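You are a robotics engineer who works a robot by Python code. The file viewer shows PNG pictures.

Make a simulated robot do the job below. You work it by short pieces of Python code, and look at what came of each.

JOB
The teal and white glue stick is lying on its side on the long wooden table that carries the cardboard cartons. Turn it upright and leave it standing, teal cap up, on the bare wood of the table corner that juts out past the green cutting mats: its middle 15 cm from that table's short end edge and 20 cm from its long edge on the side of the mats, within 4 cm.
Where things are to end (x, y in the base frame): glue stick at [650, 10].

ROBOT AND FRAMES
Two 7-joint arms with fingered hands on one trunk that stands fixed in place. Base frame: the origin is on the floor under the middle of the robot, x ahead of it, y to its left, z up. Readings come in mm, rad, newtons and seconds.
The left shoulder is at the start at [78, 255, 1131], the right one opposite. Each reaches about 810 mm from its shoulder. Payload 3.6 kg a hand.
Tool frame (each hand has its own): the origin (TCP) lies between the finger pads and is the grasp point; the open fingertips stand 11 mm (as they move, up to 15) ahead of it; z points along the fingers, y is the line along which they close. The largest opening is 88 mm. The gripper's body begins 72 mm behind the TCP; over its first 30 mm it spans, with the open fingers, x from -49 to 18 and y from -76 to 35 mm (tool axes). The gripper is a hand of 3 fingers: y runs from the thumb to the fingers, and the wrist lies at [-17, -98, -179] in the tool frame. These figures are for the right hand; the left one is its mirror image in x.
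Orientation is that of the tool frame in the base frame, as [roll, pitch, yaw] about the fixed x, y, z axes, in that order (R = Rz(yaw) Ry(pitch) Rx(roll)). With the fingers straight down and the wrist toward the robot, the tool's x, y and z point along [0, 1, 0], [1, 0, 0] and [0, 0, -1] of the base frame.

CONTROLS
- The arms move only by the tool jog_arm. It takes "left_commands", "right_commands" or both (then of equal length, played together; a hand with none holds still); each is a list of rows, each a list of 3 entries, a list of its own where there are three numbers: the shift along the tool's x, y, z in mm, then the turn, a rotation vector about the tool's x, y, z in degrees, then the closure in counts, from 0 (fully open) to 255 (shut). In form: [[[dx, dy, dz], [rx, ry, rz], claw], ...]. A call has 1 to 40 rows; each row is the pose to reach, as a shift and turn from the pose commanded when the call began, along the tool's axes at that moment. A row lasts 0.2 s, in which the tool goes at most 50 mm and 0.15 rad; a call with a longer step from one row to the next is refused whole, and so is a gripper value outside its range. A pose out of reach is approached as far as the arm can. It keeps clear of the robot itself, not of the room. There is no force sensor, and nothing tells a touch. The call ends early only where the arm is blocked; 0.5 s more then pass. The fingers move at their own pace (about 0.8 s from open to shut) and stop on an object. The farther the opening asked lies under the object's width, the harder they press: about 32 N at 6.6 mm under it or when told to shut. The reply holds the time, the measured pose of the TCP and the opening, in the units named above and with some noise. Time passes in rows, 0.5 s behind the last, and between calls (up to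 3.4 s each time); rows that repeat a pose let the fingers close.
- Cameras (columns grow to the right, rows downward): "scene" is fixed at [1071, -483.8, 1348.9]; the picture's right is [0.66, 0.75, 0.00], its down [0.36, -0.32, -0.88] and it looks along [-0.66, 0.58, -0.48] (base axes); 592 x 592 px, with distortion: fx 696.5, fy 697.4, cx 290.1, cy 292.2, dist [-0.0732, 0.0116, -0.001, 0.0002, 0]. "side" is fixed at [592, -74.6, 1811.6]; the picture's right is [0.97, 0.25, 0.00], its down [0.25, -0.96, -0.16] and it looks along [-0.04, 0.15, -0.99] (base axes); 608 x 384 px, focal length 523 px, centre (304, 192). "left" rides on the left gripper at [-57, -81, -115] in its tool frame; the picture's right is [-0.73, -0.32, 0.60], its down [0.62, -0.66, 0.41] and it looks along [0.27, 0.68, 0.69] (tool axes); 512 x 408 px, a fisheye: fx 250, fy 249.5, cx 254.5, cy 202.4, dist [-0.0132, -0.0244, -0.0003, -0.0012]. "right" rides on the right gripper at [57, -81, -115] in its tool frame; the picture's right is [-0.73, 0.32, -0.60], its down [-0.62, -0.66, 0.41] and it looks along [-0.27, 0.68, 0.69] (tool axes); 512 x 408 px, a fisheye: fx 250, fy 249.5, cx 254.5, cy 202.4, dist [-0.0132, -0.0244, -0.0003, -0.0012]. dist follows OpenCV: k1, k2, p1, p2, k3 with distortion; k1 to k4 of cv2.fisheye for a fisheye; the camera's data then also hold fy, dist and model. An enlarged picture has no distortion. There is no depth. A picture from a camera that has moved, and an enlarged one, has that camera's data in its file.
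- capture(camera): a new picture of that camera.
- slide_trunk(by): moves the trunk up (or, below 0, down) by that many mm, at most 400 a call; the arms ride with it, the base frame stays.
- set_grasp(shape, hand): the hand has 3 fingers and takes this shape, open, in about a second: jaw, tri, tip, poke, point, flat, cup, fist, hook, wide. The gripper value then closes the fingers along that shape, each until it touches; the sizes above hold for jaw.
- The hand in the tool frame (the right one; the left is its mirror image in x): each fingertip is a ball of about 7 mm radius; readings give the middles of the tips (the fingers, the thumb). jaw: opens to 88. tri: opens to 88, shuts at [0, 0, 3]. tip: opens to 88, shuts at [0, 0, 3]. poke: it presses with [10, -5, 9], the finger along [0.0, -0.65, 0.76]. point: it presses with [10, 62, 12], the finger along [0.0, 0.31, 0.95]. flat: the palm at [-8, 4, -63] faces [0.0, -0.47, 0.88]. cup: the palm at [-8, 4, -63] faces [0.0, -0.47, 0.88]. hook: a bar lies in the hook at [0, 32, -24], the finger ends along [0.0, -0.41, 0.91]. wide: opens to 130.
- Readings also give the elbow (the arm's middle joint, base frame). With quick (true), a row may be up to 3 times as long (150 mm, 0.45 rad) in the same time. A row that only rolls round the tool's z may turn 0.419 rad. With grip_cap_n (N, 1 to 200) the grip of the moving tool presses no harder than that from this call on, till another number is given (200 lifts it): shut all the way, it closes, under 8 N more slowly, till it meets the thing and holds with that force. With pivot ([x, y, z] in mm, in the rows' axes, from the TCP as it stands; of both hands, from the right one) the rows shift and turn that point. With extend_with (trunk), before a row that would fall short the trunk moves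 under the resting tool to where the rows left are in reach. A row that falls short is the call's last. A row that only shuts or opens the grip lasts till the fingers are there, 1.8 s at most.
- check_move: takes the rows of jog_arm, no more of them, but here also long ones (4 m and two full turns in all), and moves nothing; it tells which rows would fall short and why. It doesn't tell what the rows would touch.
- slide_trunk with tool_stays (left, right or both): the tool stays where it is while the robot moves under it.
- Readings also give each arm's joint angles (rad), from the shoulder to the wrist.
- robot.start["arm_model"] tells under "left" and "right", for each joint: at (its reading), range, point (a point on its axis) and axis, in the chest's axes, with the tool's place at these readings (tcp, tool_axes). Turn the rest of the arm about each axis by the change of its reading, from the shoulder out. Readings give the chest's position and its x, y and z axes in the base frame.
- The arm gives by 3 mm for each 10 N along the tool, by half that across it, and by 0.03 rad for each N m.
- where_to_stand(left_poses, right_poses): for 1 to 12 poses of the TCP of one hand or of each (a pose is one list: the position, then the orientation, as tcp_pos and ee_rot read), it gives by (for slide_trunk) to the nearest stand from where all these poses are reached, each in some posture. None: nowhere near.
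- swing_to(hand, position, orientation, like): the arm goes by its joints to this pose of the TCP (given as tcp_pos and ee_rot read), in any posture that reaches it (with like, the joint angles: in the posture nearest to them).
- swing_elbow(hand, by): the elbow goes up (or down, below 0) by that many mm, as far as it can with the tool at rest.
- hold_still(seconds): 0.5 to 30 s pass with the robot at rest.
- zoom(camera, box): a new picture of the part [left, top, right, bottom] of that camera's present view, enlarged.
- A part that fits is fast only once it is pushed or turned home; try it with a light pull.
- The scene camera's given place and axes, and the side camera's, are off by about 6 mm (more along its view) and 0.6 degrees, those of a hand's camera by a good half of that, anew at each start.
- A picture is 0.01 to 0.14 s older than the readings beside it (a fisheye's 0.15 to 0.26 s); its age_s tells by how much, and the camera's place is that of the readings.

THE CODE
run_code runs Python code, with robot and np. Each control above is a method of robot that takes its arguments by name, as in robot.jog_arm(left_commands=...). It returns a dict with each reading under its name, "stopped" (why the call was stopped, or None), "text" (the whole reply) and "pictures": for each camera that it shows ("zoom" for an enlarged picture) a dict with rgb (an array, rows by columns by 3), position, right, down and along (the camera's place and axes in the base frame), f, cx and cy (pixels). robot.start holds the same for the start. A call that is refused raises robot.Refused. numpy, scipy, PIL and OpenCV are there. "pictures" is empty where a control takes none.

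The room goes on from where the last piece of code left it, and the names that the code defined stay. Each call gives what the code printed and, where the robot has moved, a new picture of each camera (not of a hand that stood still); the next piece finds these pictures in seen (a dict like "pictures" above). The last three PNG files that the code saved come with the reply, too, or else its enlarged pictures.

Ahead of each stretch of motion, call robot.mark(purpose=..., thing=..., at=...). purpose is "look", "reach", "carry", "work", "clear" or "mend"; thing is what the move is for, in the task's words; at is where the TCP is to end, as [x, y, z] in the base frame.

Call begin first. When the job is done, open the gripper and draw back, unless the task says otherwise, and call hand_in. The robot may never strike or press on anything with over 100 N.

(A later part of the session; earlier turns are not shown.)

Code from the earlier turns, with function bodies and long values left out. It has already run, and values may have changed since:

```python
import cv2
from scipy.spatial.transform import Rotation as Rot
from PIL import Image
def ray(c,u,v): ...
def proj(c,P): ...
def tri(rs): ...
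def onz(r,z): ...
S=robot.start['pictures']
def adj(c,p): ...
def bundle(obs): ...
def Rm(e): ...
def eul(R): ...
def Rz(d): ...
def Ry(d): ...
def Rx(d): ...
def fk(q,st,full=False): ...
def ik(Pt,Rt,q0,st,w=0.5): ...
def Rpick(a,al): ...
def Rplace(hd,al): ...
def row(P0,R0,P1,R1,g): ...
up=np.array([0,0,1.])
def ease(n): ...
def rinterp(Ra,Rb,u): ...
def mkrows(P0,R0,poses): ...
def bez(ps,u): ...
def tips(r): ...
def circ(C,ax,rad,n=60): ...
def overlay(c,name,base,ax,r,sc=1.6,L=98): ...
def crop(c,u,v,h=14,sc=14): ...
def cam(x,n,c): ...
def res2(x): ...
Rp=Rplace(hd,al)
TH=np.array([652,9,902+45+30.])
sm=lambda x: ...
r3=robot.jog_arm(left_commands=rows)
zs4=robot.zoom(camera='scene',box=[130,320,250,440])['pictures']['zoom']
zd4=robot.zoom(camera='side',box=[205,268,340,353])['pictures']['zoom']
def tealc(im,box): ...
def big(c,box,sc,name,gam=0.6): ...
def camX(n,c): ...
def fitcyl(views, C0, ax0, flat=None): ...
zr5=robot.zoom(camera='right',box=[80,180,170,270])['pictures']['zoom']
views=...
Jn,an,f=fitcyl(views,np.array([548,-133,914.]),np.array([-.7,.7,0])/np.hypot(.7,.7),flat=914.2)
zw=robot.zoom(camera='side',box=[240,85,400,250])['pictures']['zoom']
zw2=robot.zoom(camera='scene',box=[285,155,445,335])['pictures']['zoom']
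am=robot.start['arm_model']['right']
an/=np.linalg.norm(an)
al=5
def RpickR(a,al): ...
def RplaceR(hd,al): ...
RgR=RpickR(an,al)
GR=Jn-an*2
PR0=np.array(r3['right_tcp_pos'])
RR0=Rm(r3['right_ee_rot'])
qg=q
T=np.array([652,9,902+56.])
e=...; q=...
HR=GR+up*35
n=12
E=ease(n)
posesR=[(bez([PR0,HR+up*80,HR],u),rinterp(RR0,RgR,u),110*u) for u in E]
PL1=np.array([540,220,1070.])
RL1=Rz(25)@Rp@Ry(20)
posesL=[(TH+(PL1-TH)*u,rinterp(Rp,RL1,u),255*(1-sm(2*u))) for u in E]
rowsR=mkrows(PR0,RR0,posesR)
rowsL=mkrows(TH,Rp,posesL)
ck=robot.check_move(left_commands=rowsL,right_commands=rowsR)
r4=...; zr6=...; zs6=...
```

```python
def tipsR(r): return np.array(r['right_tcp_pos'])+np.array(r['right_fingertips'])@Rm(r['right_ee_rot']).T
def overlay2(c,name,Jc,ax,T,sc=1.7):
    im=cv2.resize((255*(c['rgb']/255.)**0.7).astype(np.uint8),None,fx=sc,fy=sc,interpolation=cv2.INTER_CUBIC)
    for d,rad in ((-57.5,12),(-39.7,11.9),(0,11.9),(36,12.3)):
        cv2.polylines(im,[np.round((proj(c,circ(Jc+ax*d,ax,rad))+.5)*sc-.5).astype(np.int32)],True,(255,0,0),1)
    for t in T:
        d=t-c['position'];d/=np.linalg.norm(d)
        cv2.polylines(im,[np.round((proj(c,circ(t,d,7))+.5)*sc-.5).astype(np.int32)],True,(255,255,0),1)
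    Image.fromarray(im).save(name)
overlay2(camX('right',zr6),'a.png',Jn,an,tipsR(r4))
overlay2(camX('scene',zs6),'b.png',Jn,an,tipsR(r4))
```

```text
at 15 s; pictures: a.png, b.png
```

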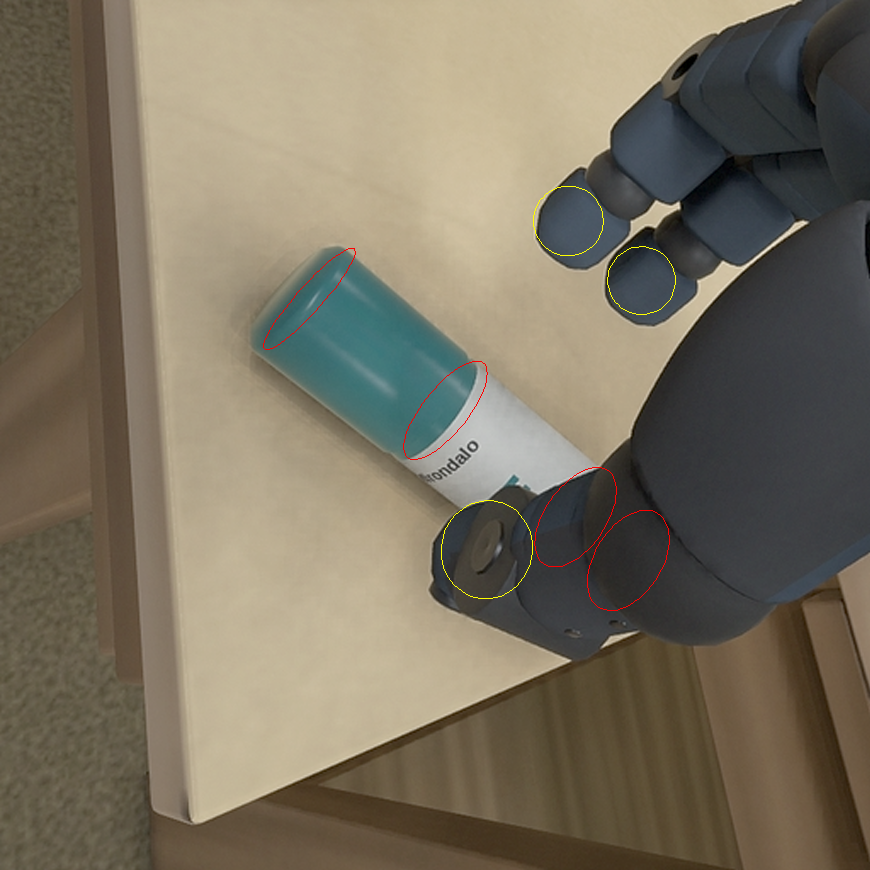

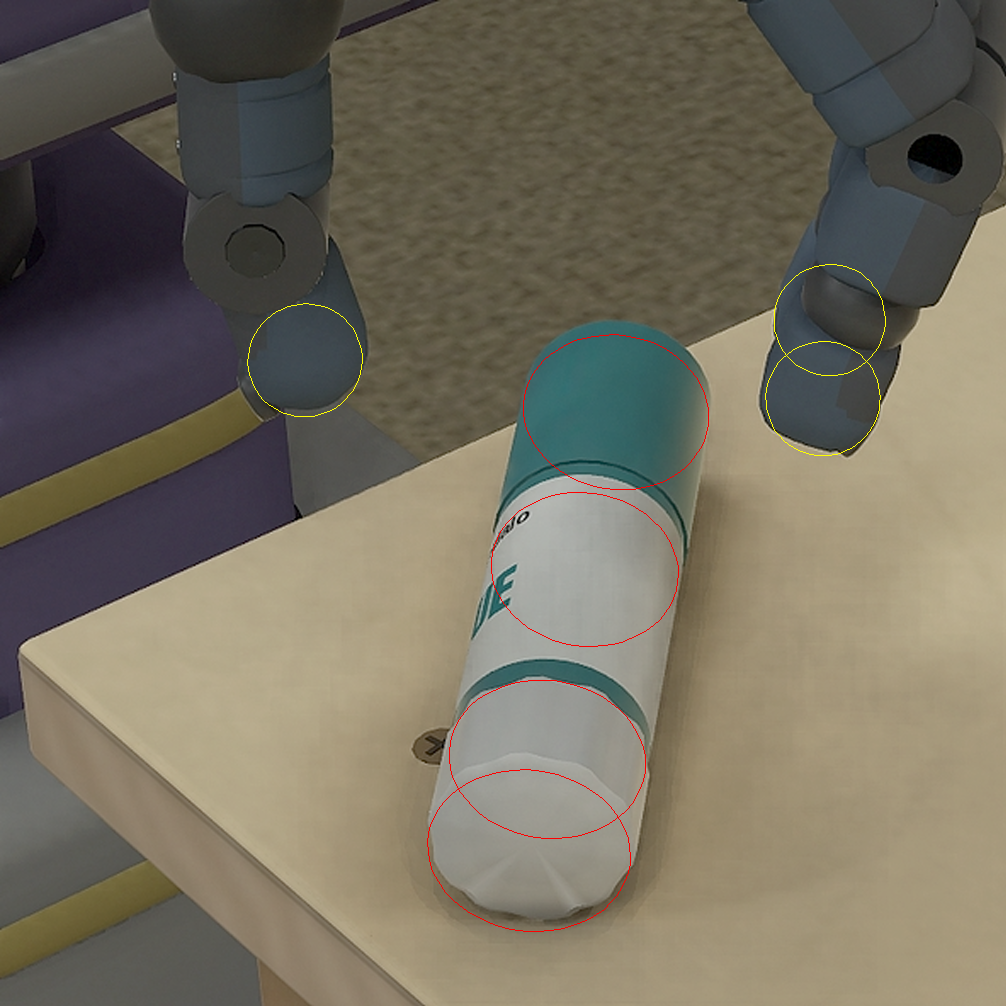

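```python
GR2=GR+an*1.0;GR2[2]=914.5
poses=[(HR+(GR2-HR)*u,RgR,110+25*u) for u in ease(5)]+[(GR2,RgR,135),(GR2,RgR,203)]
rows=mkrows(HR,RgR,poses)
robot.mark(purpose='mend',thing='glue stick',at=[float(v) for v in GR2])
r5=robot.jog_arm(right_commands=rows,grip_cap_n=6)
def show(r):
    for k in ('stopped','clock','right_tcp_pos','right_ee_rot','right_width','right_fingertips','right_joint angles','right_elbow'): print(k,r[k])
show(r5)
zr7=robot.zoom(camera='right',box=[150,150,320,320])['pictures']['zoom']
zs7=robot.zoom(camera='scene',box=[145,325,245,425])['pictures']['zoom']
overlay2(camX('right',zr7),'a.png',Jn+2*an+up,an,tipsR(r5))
overlay2(camX('scene',zs7),'b.png',Jn+2*an+up,an,tipsR(r5))
```

```text
rows 7 max step [np.float64(10.364227708806764), 0]
stopped None
clock 18.1
right_tcp_pos [555.2, -137.6, 914.2]
right_ee_rot [-3.14, 0.095, 2.416]
right_width 22.2
right_fingertips [[10.7, 18.0, 3.4], [-10.1, 17.9, 3.3], [0.5, -18.9, 2.5]]
right_joint angles [1.204, 0.663, -0.99, 1.834, 1.052, -1.264, 0.117]
right_elbow [312.6, -429.8, 1015.5]
at 18 s; pictures: scene, right, side, a.png, b.png
```

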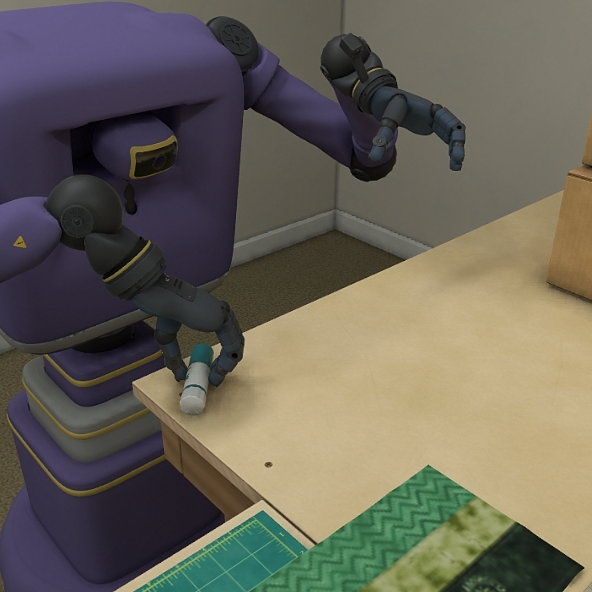

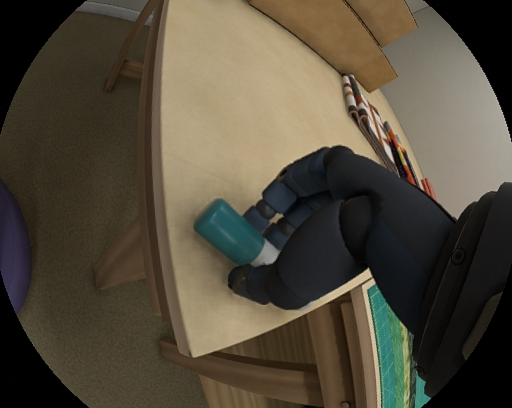

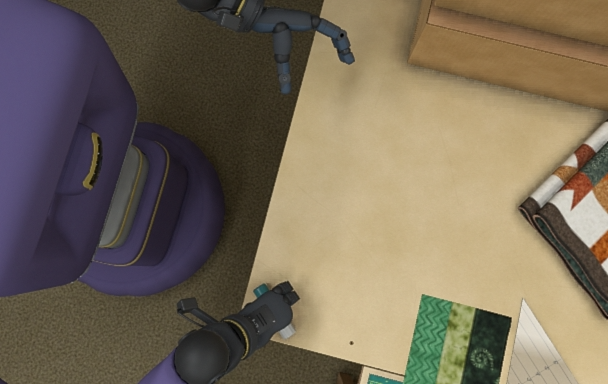

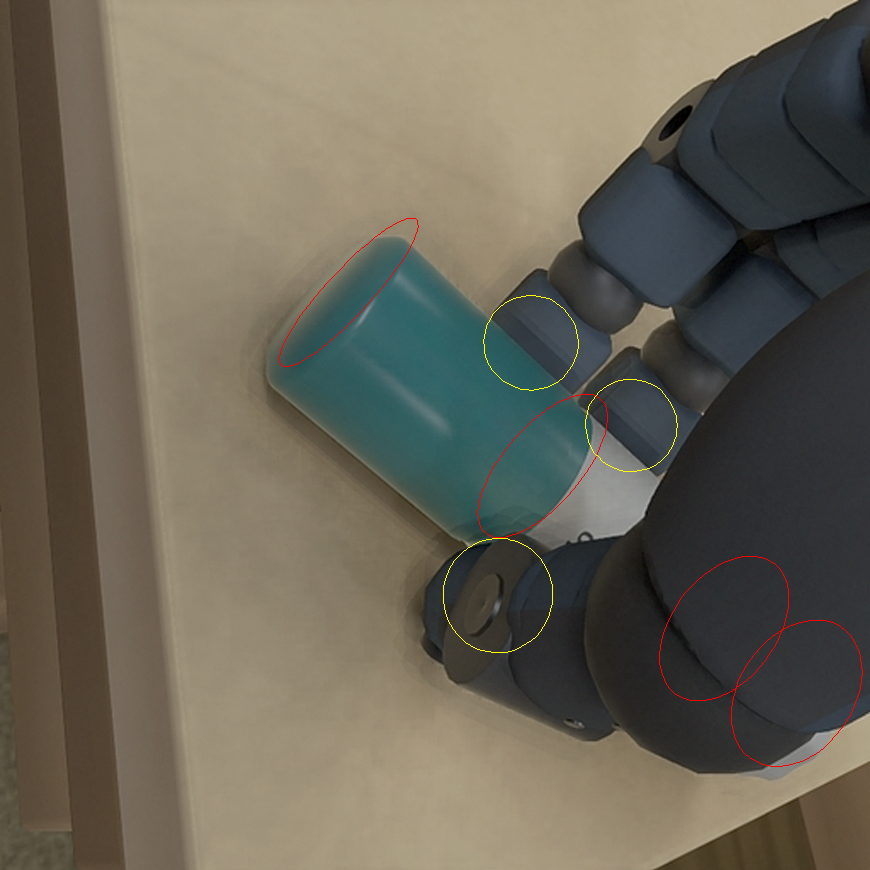

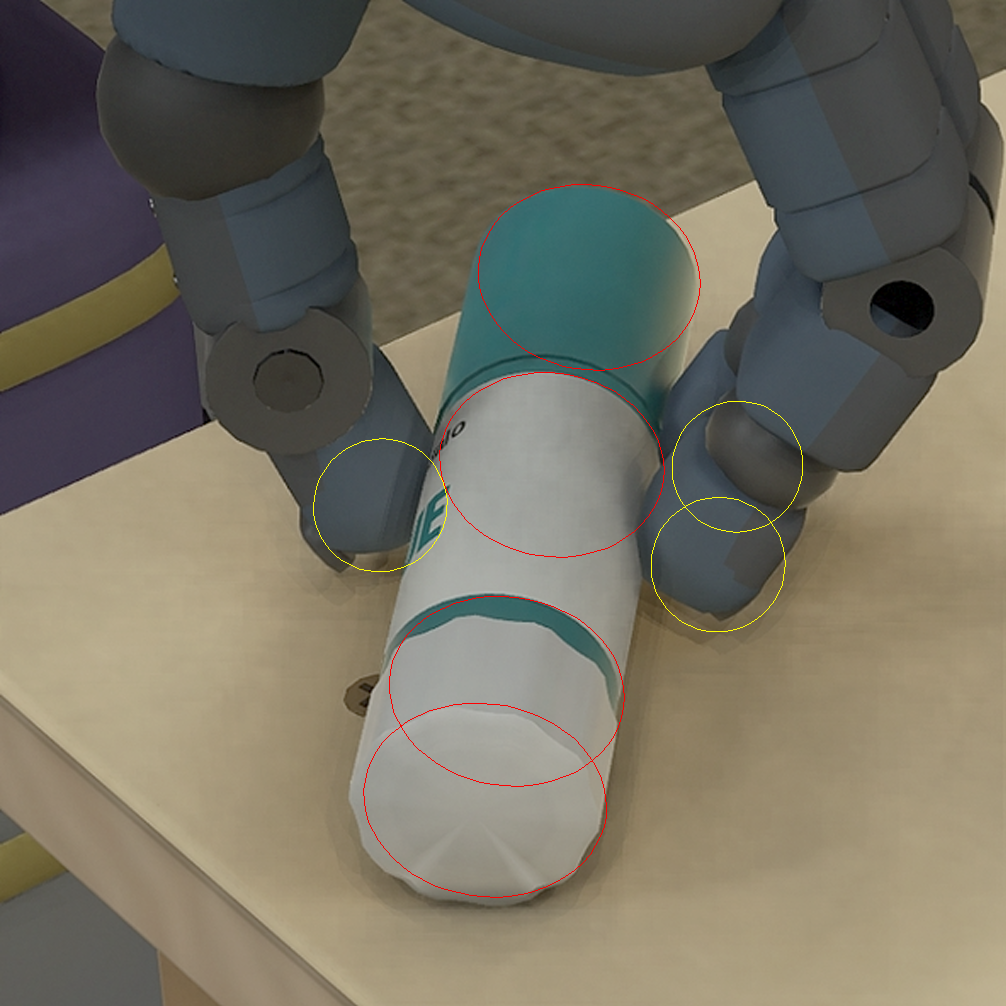

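```python
RpR=RplaceR(70,al)
atool=RgR.T@an
def zlow(R,L=57):
    ax=R@atool;return L*ax[2]+12*np.sqrt(max(0,1-ax[2]**2))
v1=0.16
M1=np.array([640,-8,0.]);RM1=rinterp(RgR,RpR,v1)
n=8;poses=[]
for t in np.arange(1,n+1)/n:
    R=rinterp(RgR,RpR,v1*sm((t-.15)/.85));p=GR2+(M1-GR2)*sm((t-.12)/.88)
    p[2]=902.5+zlow(R)+12*sm(t/0.35);poses.append((p,R,203))
M1=poses[-1][0].copy()
for p,R,g in poses: print(p)
rows=mkrows(GR2,RgR,poses)
ck=robot.check_move(right_commands=rows);print(ck['text'])
if ck['every row is in reach'] is not None and 'every row is in reach' in ck['text']:
    robot.mark(purpose='carry',thing='glue stick',at=[652,9,959])
    r6=robot.jog_arm(right_commands=rows);show(r6)
    zr8=robot.zoom(camera='right',box=[150,150,320,320])['pictures']['zoom']
    u,v=proj(camX('scene',S['scene']),M1)[0]
    zs8=robot.zoom(camera='scene',box=[int(u-50),int(v-50),int(u+50),int(v+50)])['pictures']['zoom']
    e7=cv2.Canny(cv2.GaussianBlur(zr7['rgb'],(3,3),0),30,70)
    im=zr8['rgb'].copy();im[e7>0]=(255,0,0);Image.fromarray(cv2.resize(im,None,fx=1.7,fy=1.7)).save('a.png')
    Image.fromarray(zs8['rgb']).save('b.png')
```

```text
[ 554.138 -137.889  917.999]
[ 559.198 -130.234  924.598]
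[ 571.582 -111.5    928.664]
[588.337 -86.154 931.129]
[606.51  -58.663 933.89 ]
[623.147 -33.495 936.456]
[635.294 -15.118 938.339]
[640.    -8.   939.07]
rows 8 max step [np.float64(33.06978387137162), 0.06621243970893814]
every row is in reach
right fingertips at the last pose, as now bent (base frame): [[648.0, 12.0, 940.0], [661.0, -3.0, 937.0], [626.0, -19.0, 935.0]]
stopped None
clock 20.2
right_tcp_pos [640.9, -6.3, 939.8]
right_ee_rot [3.008, -0.139, 2.267]
right_width 21.4
right_fingertips [[10.1, 17.1, 3.4], [-9.3, 16.9, 3.0], [0.5, -18.9, 2.5]]
right_joint angles [1.306, 0.237, -0.955, 1.314, 1.002, -1.121, 0.211]
right_elbow [367.2, -307.2, 1019.3]
at 20 s; pictures: scene, right, side, a.png, b.png
```

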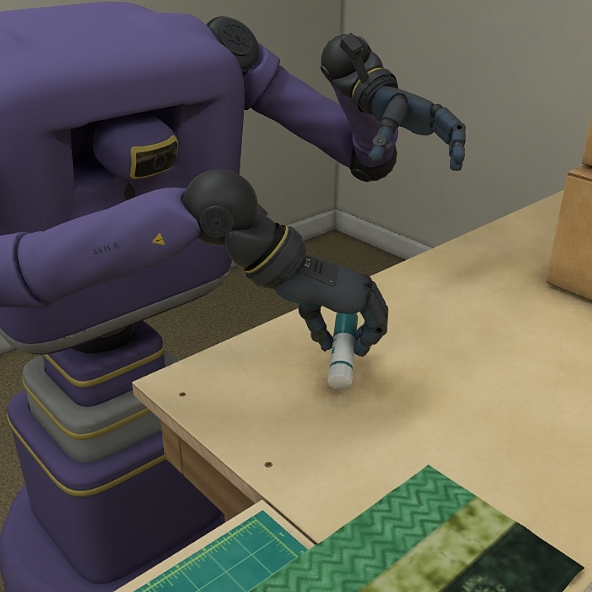

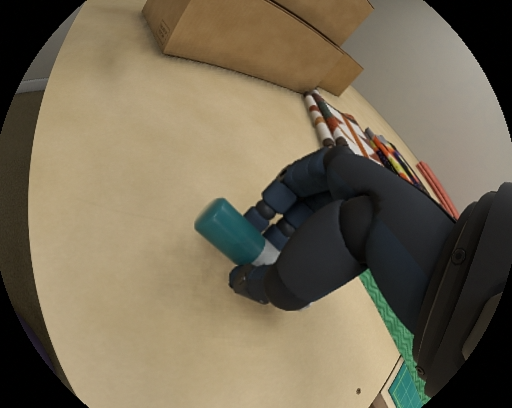

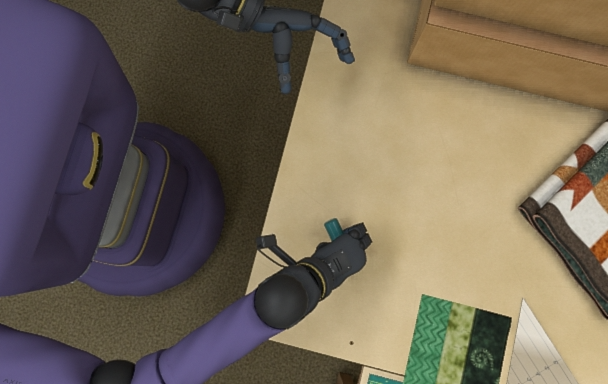

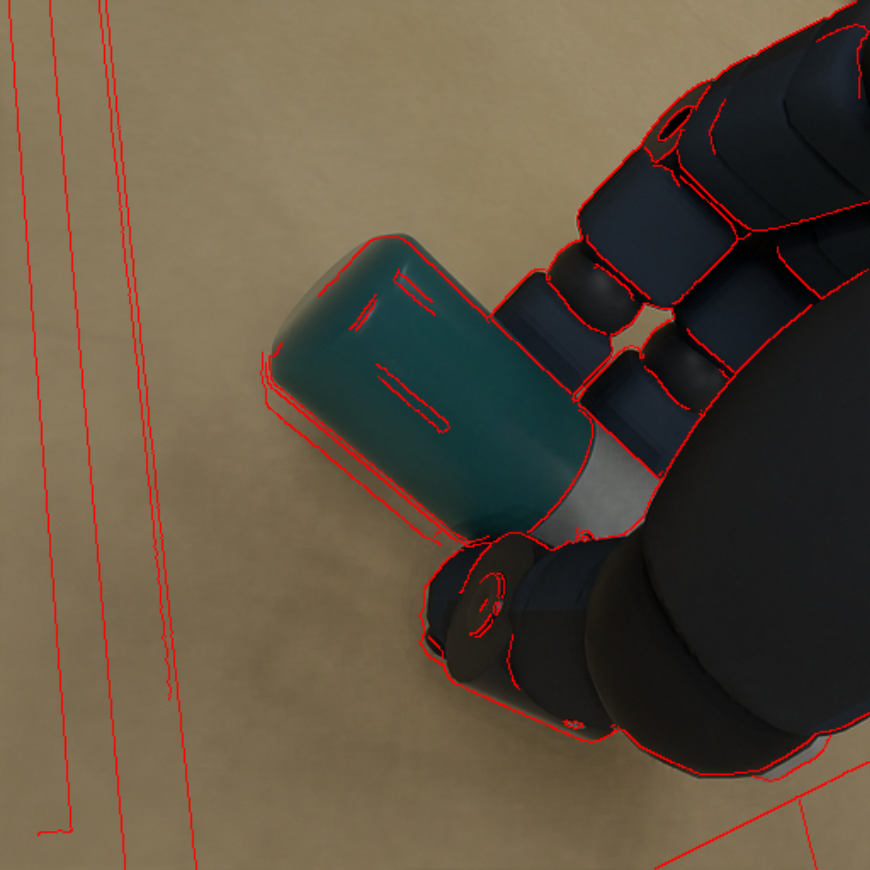

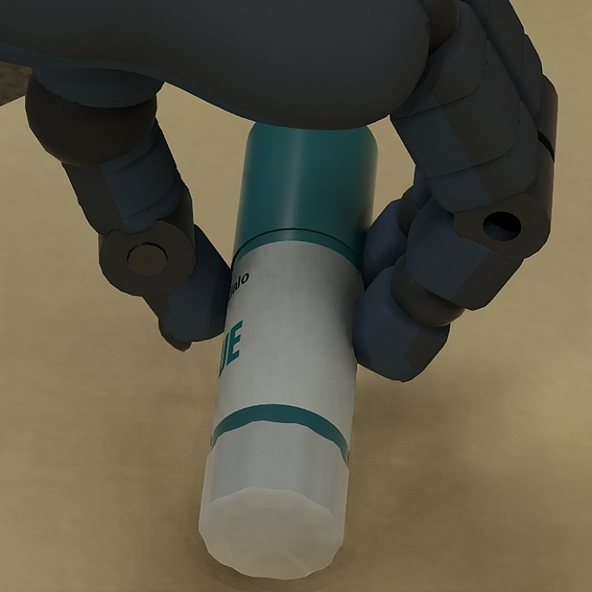

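```python
T2=np.array([652,8,0.])
n=17;poses=[]
for u in ease(n):
    R=rinterp(RM1,RpR,u);p=M1+(T2-M1)*u
    p[2]=902.5+zlow(R)+12;poses.append((p,R,203))
M2=poses[-1][0].copy()
q=np.array(r6['right_joint angles'])
for p,R,g in poses[::2]:
    q,e=ik(p,R,q,r6);pts=fk(q,r6,True)[2];print(p,pts[3],pts[5],round((p+R@[-49,0,-55])[2]-902.5,1))
rows=mkrows(M1,RM1,poses)
ck=robot.check_move(right_commands=rows);print(ck['text'])
if 'every row is in reach' in ck['text']:
    r7=robot.jog_arm(right_commands=rows);show(r7);print(M2,eul(RpR))
    zr9=robot.zoom(camera='right',box=[150,150,320,320])['pictures']['zoom']
    u,v=proj(camX('scene',S['scene']),M2-up*12)[0]
    zs9=robot.zoom(camera='scene',box=[int(u-60),int(v-60),int(u+60),int(v+60)])['pictures']['zoom']
    u,v=proj(camX('side',S['side']),M2)[0]
    zd9=robot.zoom(camera='side',box=[int(u-50),int(v-32),int(u+51),int(v+32)])['pictures']['zoom']
    im=zr9['rgb'].copy();im[e7>0]=(255,0,0);Image.fromarray(cv2.resize(im,None,fx=1.7,fy=1.7)).save('a.png')
    Image.fromarray(zs9['rgb']).save('b.png');Image.fromarray(zd9['rgb']).save('c.png')
```

```text
[640.12   -7.84  939.722] [ 367.161 -304.494 1019.409] [ 573.075 -117.3   1098.99 ] 83.5
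[640.989  -6.681 944.393] [ 362.633 -309.722 1010.52 ] [ 571.249 -127.339 1094.13 ] 82.5
[642.504  -4.662 952.09 ] [ 353.358 -316.632  993.433] [ 566.08  -141.995 1083.02 ] 79.1
[644.428  -2.096 960.617] [ 338.911 -319.997  968.902] [ 556.251 -154.56  1064.653] 72.0
[646.529   0.705 967.67 ] [ 319.283 -313.543  938.725] [ 542.21  -159.497 1040.451] 61.4
[648.571   3.428 971.728] [ 295.457 -292.875  907.536] [ 526.393 -154.979 1014.438] 48.7
[650.32    5.759 972.744] [ 271.188 -262.207  883.369] [ 512.136 -143.884  991.619] 36.8
[651.541   7.388 972.056] [ 252.796 -234.587  870.721] [ 502.275 -132.424  976.065] 28.2
[652.    8.  971.5] [ 245.794 -223.283  867.257] [ 498.658 -127.383  970.396] 25.0
rows 17 max step [np.float64(4.577977225815023), 0.14001621262171515]
every row is in reach
right fingertips at the last pose, as now bent (base frame): [[670.0, 6.0, 982.0], [669.0, 5.0, 962.0], [635.0, 17.0, 972.0]]
stopped None
clock 24.0
right_tcp_pos [653.0, 8.3, 971.7]
right_ee_rot [3.117, -1.481, 1.246]
right_width 21.2
right_fingertips [[10.1, 17.1, 3.4], [-9.3, 16.9, 3.0], [0.5, -18.9, 2.5]]
right_joint angles [0.668, 0.033, -0.45, 1.58, 0.408, -0.527, 1.391]
right_elbow [254.6, -254.6, 876.3]
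[652.    8.  971.5] [ 3.142 -1.484  1.222]
at 24 s; pictures: scene, right, side, a.png, b.png, c.png
```

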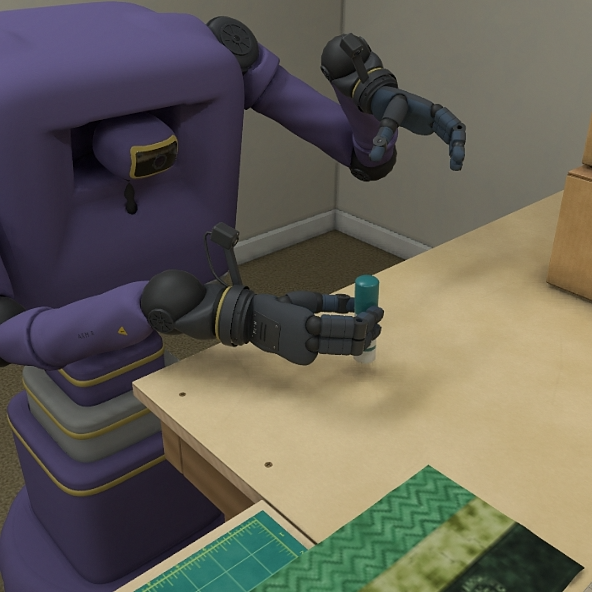

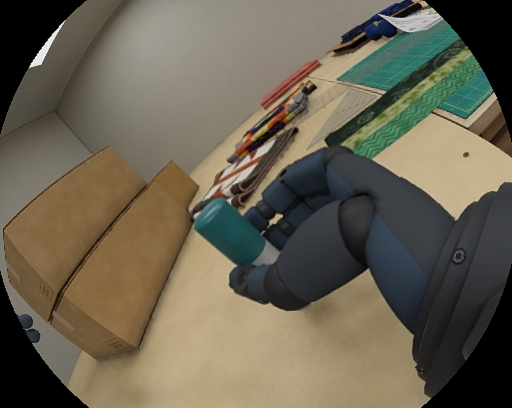

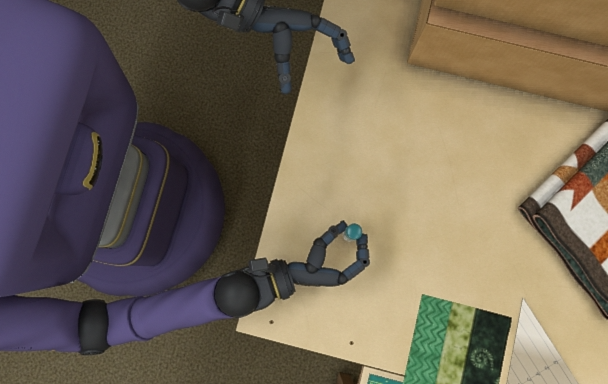

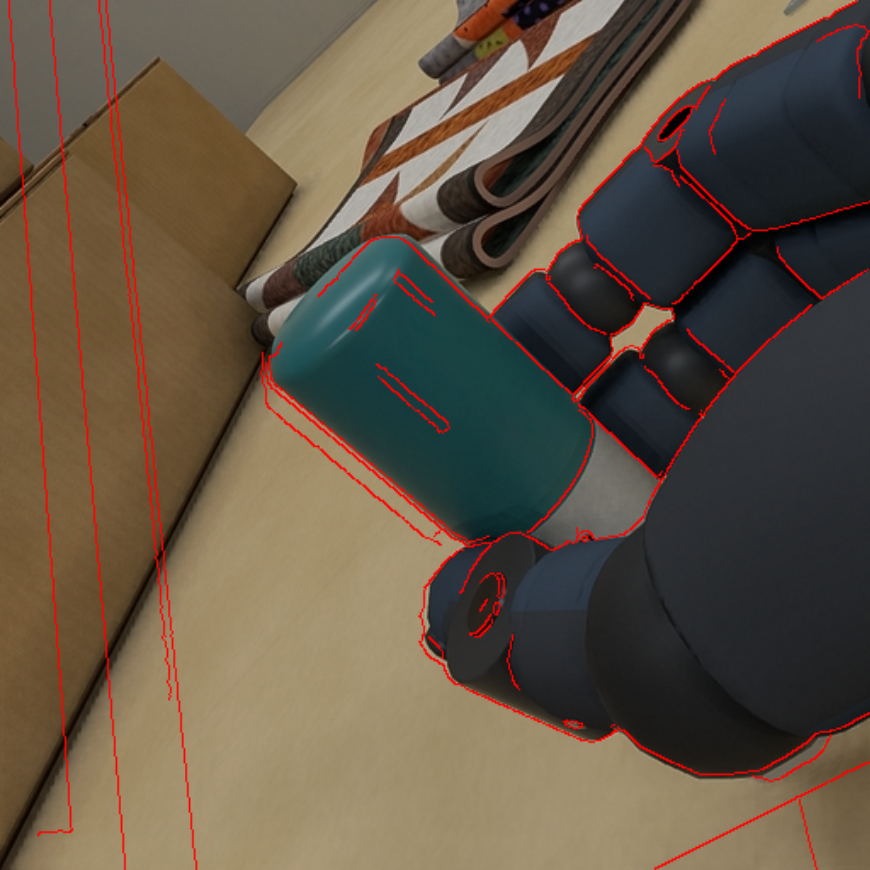

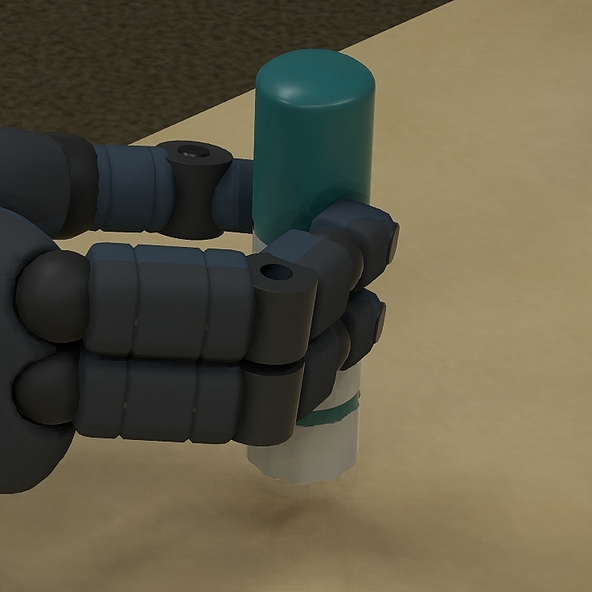

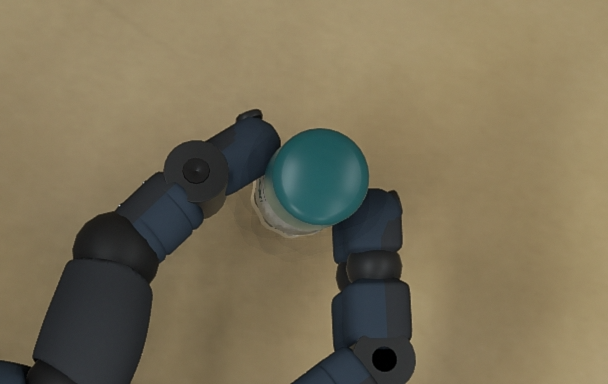

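```python
cS,cD,cR=camX('scene',zs9),camX('side',zd9),camX('right',zr9)
top=tri([ray(cS,315,88),ray(cD,320,177)]);bot=tri([ray(cS,302,457),ray(cD,294,194.5)])
print(top,bot);ax=top[0]-bot[0];print(np.linalg.norm(ax),ax/np.linalg.norm(ax))
C,ax,f=fitcyl([(cS,[(255,90,12.3,None),(375,95,12.3,None),(253,215,12.3,None),(370,200,12.3,None),(247,452,12,None),(357,452,12,None)]),
 (cR,[(415/1.7,240/1.7,12.3,None),(560/1.7,381/1.7,12.3,None),(283/1.7,392/1.7,12.3,None),(450/1.7,530/1.7,12.3,None)])],M2,up)
print(C,ax,f)
overlay2(cS,'a.png',bot[0]+57.5*up,up,tipsR(r7));overlay2(cD,'b.png',bot[0]+57.5*up,up,tipsR(r7))
cl=robot.capture(camera='left')['pictures']['left'];print(proj(camX('left',cl),M2))
Image.fromarray(cl['rgb']).save('c.png')
```

```text
(array([ 651.675,    8.98 , 1010.289]), [np.float64(0.011844588868411051), np.float64(0.011844588868311579)]) (array([652.487,  11.948, 917.103]), [np.float64(0.06310718684023865), np.float64(0.06310718684020074)])
93.23726975504547 [-0.009 -0.032  0.999]
[652.628   9.333 975.743] [-0.017 -0.02   1.   ] [ 0.594  0.311 -0.367  0.187  0.322  0.142  0.635 -0.137  0.626 -0.118]
[[412.475 306.537]]
at 24 s; pictures: a.png, b.png, c.png
```

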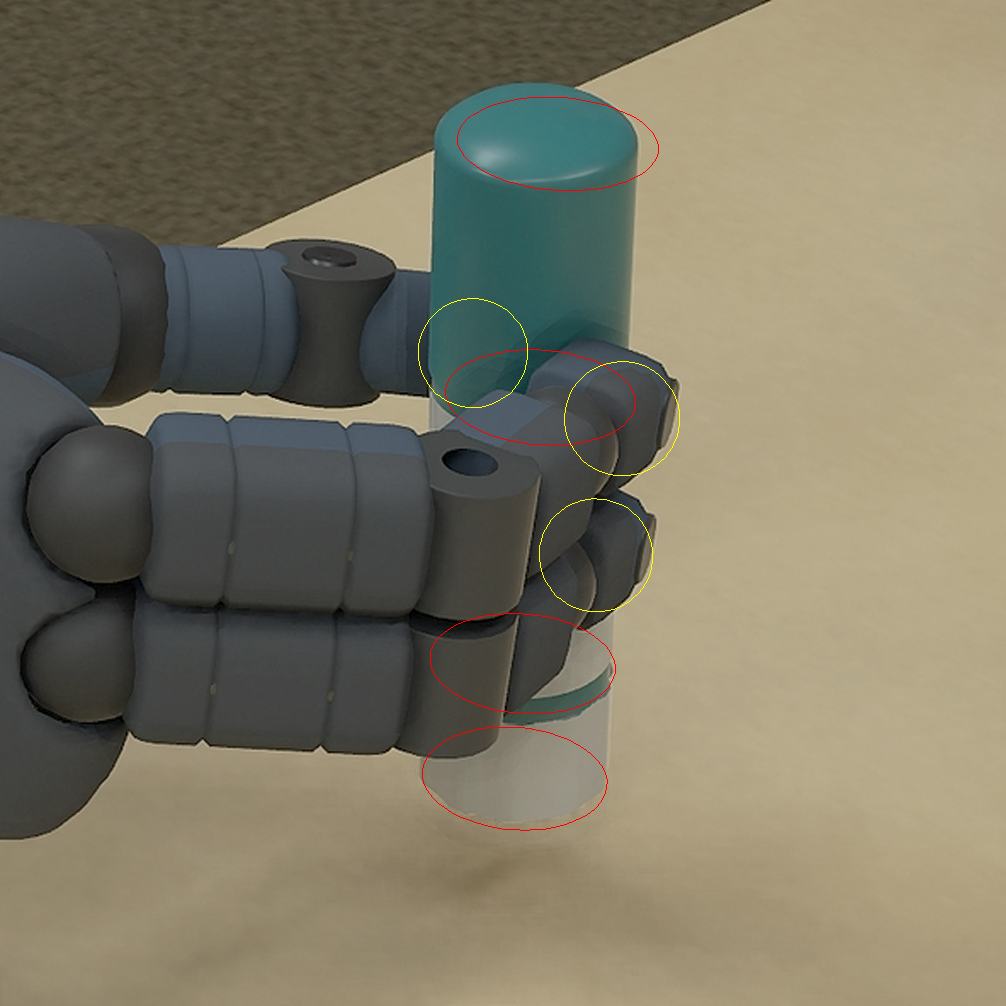

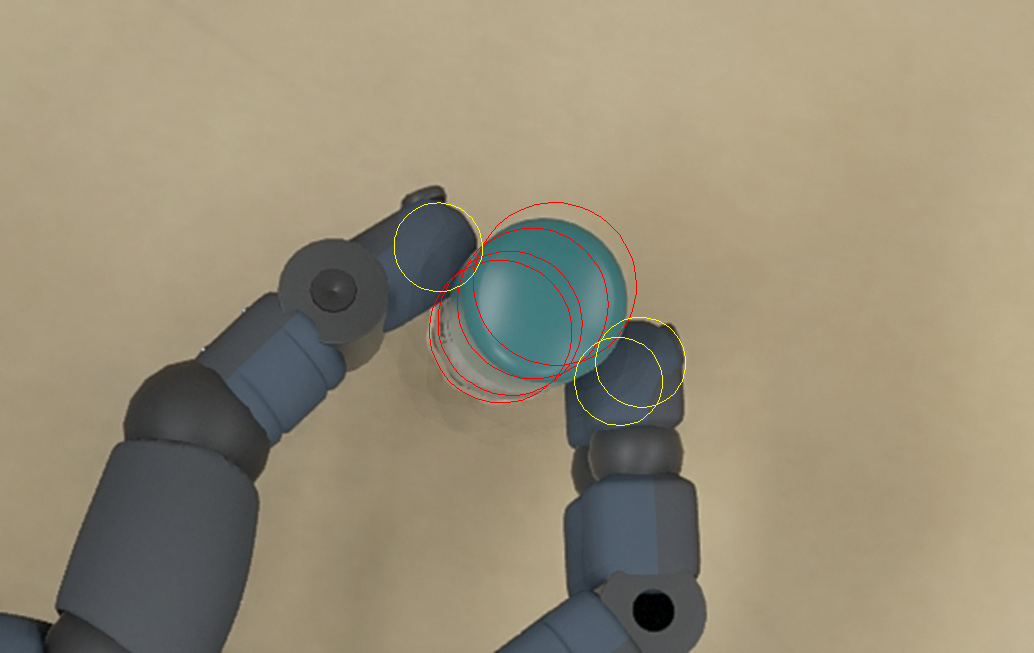

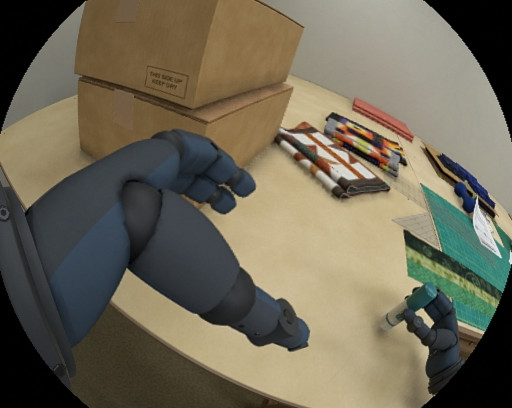

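```python
axm=np.array([-0.012,-0.027,1]);axm/=np.linalg.norm(axm)
Rc=Rot.from_rotvec(np.cross(axm,up)).as_matrix()
RF=Rc@RpR;PF=M2+np.array([0,0,-15.5])
poses=[(M2+(PF-M2)*u,rinterp(RpR,RF,min(1,u*1.4)),203) for u in ease(5)]
rows=mkrows(M2,RpR,poses)
robot.mark(purpose='carry',thing='glue stick',at=[float(v) for v in PF])
r8=robot.jog_arm(right_commands=rows);show(r8);print(PF,eul(RF))
zr10=robot.zoom(camera='right',box=[150,150,320,320])['pictures']['zoom']
u,v=proj(camX('scene',S['scene']),PF-up*12)[0]
zs10=robot.zoom(camera='scene',box=[int(u-60),int(v-60),int(u+60),int(v+60)])['pictures']['zoom']
zl10=robot.zoom(camera='left',box=[360,275,450,365])['pictures']['zoom']
e9=cv2.Canny(cv2.GaussianBlur(zr9['rgb'],(3,3),0),30,70)
im=zr10['rgb'].copy();im[e9>0]=(255,0,0);Image.fromarray(cv2.resize(im,None,fx=1.7,fy=1.7)).save('a.png')
Image.fromarray(zs10['rgb']).save('b.png');Image.fromarray(zl10['rgb']).save('c.png')
```

```text
rows 5 max step [np.float64(4.587999999999965), 0.012238758966334588]
stopped None
clock 25.4
right_tcp_pos [652.6, 10.4, 956.5]
right_ee_rot [3.129, -1.45, 1.236]
right_width 21.2
right_fingertips [[10.1, 17.1, 3.4], [-9.3, 16.9, 3.0], [0.5, -18.9, 2.5]]
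right_joint angles [0.66, 0.037, -0.461, 1.56, 0.403, -0.52, 1.377]
right_elbow [251.0, -253.0, 872.3]
[652.   8. 956.] [-3.124 -1.454  1.204]
at 25 s; pictures: scene, right, side, a.png, b.png, c.png
```

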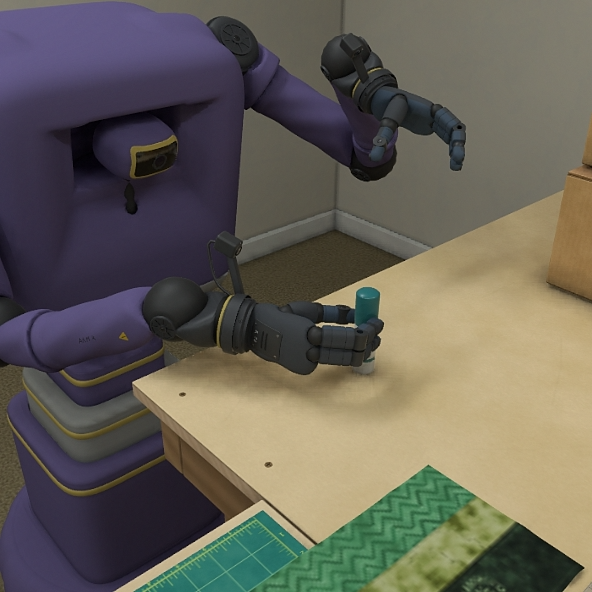

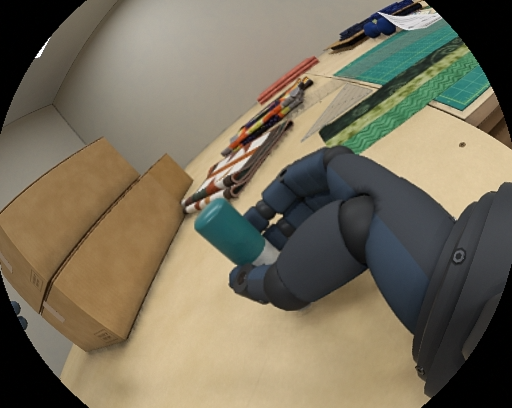

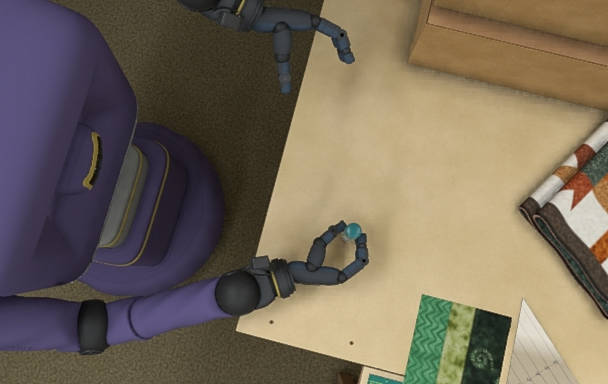

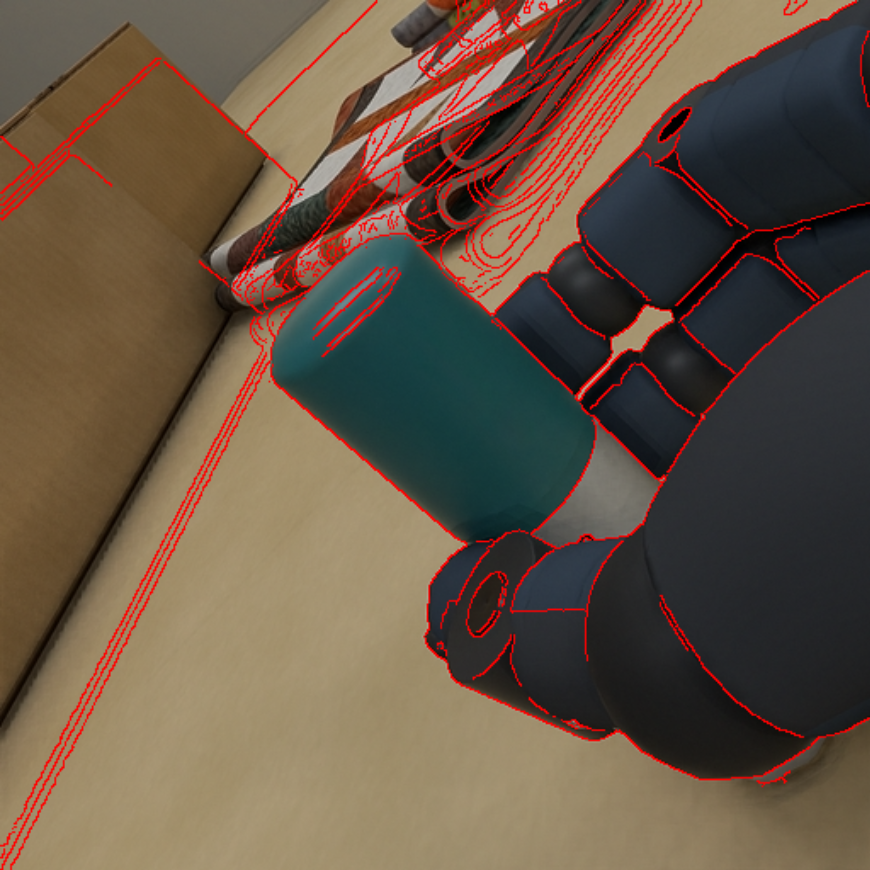

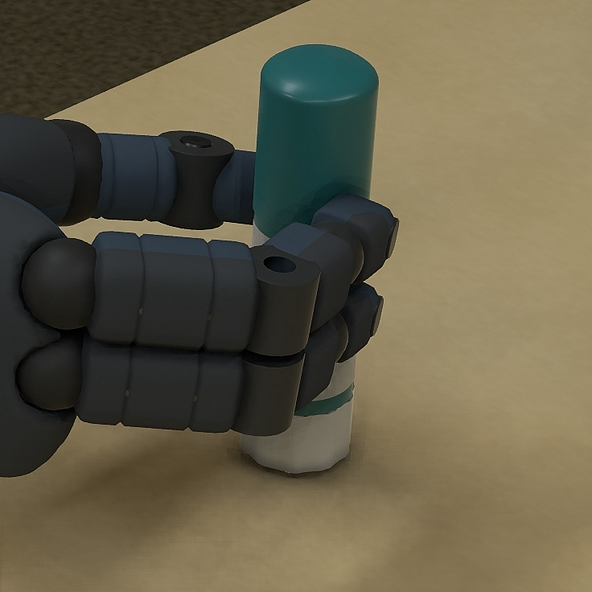

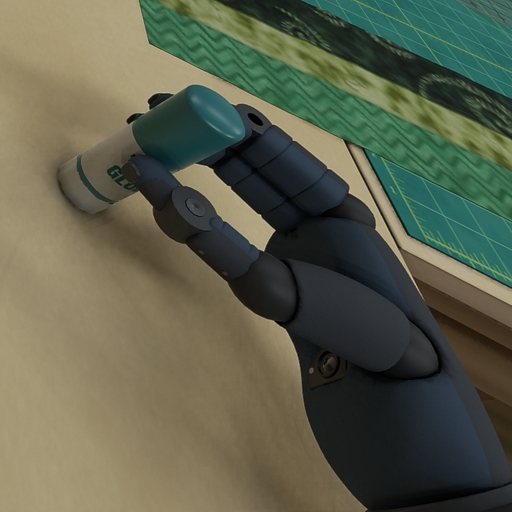

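```python
cS,cL=camX('scene',zs10),camX('left',zl10)
u,v=proj(camX('side',S['side']),PF)[0]
zd10=robot.zoom(camera='side',box=[int(u-50),int(v-32),int(u+51),int(v+32)])['pictures']['zoom']
B=np.array([652.3,10.5,902.3])
overlay2(cS,'a.png',B+57.5*up,up,[]);overlay2(cL,'b.png',B+57.5*up,up,[]);overlay2(camX('side',zd10),'c.png',B+57.5*up,up,[])
```

```text
at 25 s; pictures: a.png, b.png, c.png
```

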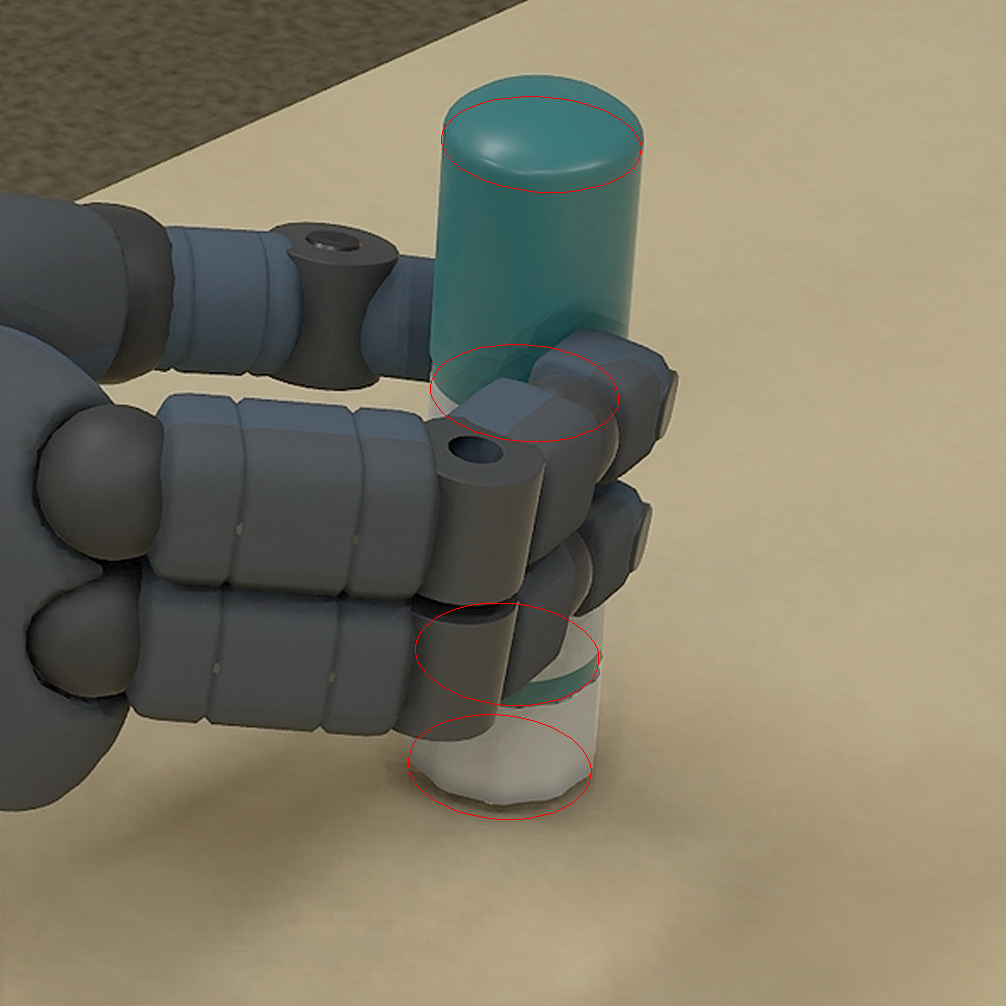

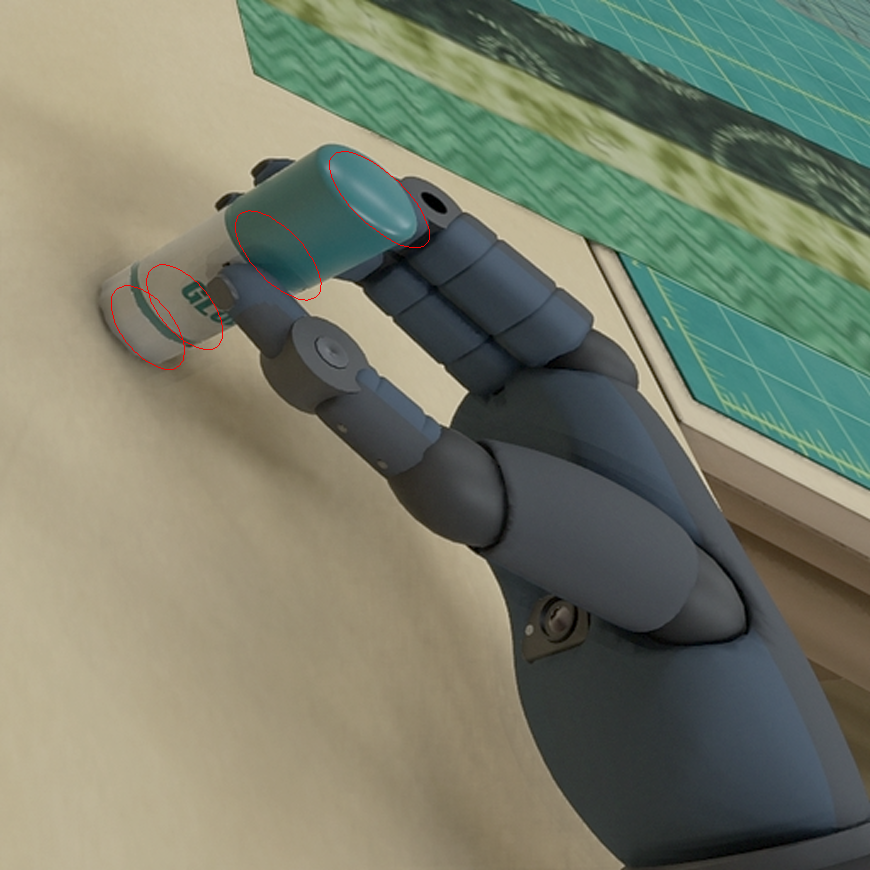

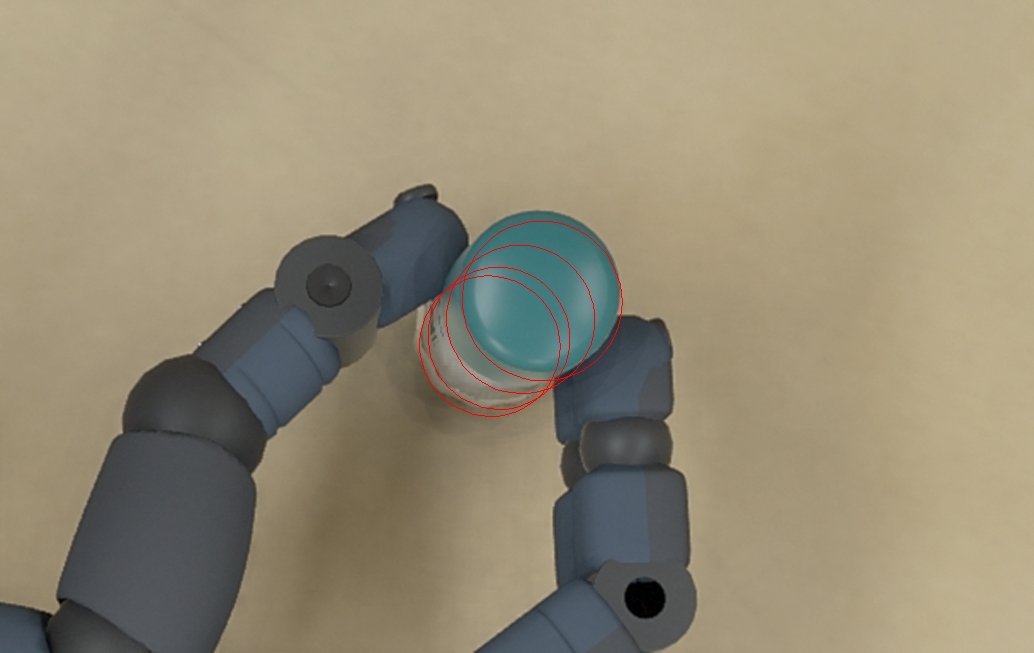

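```python
zh=Rz(70)@np.array([1.,0,0])
PD=PF-up*0.6
PE=np.array([590,-150,1060.])
poses=[(PD,RF,g) for g in (203,188,172,145,100)]
n=10
for i,u in enumerate(ease(n)):
    poses.append((bez([PD,PD-zh*70+up*15,PE],u),rinterp(RF,RF@Ry(-15),u),max(0,50-50*i)))
rows=mkrows(PF,RF,poses)
ck=robot.check_move(right_commands=rows);print(ck['text'])
if 'every row is in reach' in ck['text']:
    robot.mark(purpose='clear',thing='glue stick',at=[float(v) for v in PE])
    r9=robot.jog_arm(right_commands=rows);show(r9)
    u,v=proj(camX('scene',S['scene']),B+up*45)[0]
    zs11=robot.zoom(camera='scene',box=[int(u-60),int(v-60),int(u+60),int(v+60)])['pictures']['zoom']
    u,v=proj(camX('side',S['side']),B+up*45)[0]
    zd11=robot.zoom(camera='side',box=[int(u-50),int(v-32),int(u+51),int(v+32)])['pictures']['zoom']
```

```text
rows 15 max step [np.float64(31.03166872197834), 0.0387463093942741]
every row is in reach
right fingertips at the last pose, as now bent (base frame): [[608.0, -149.0, 1069.0], [606.0, -156.0, 1050.0], [573.0, -141.0, 1060.0]]
stopped None
clock 29.8
right_tcp_pos [587.6, -148.4, 1059.5]
right_ee_rot [-3.132, -1.192, 1.209]
right_width 82.7
right_fingertips [[10.2, 50.4, 3.6], [-10.7, 51.5, 4.6], [-0.6, -50.6, 1.8]]
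right_joint angles [0.78, 0.574, -0.356, 2.066, 0.73, -1.058, 1.536]
right_elbow [257.6, -416.9, 933.6]
at 30 s; pictures: scene, right, side, 080_zoom.png, 081_zoom.png
```

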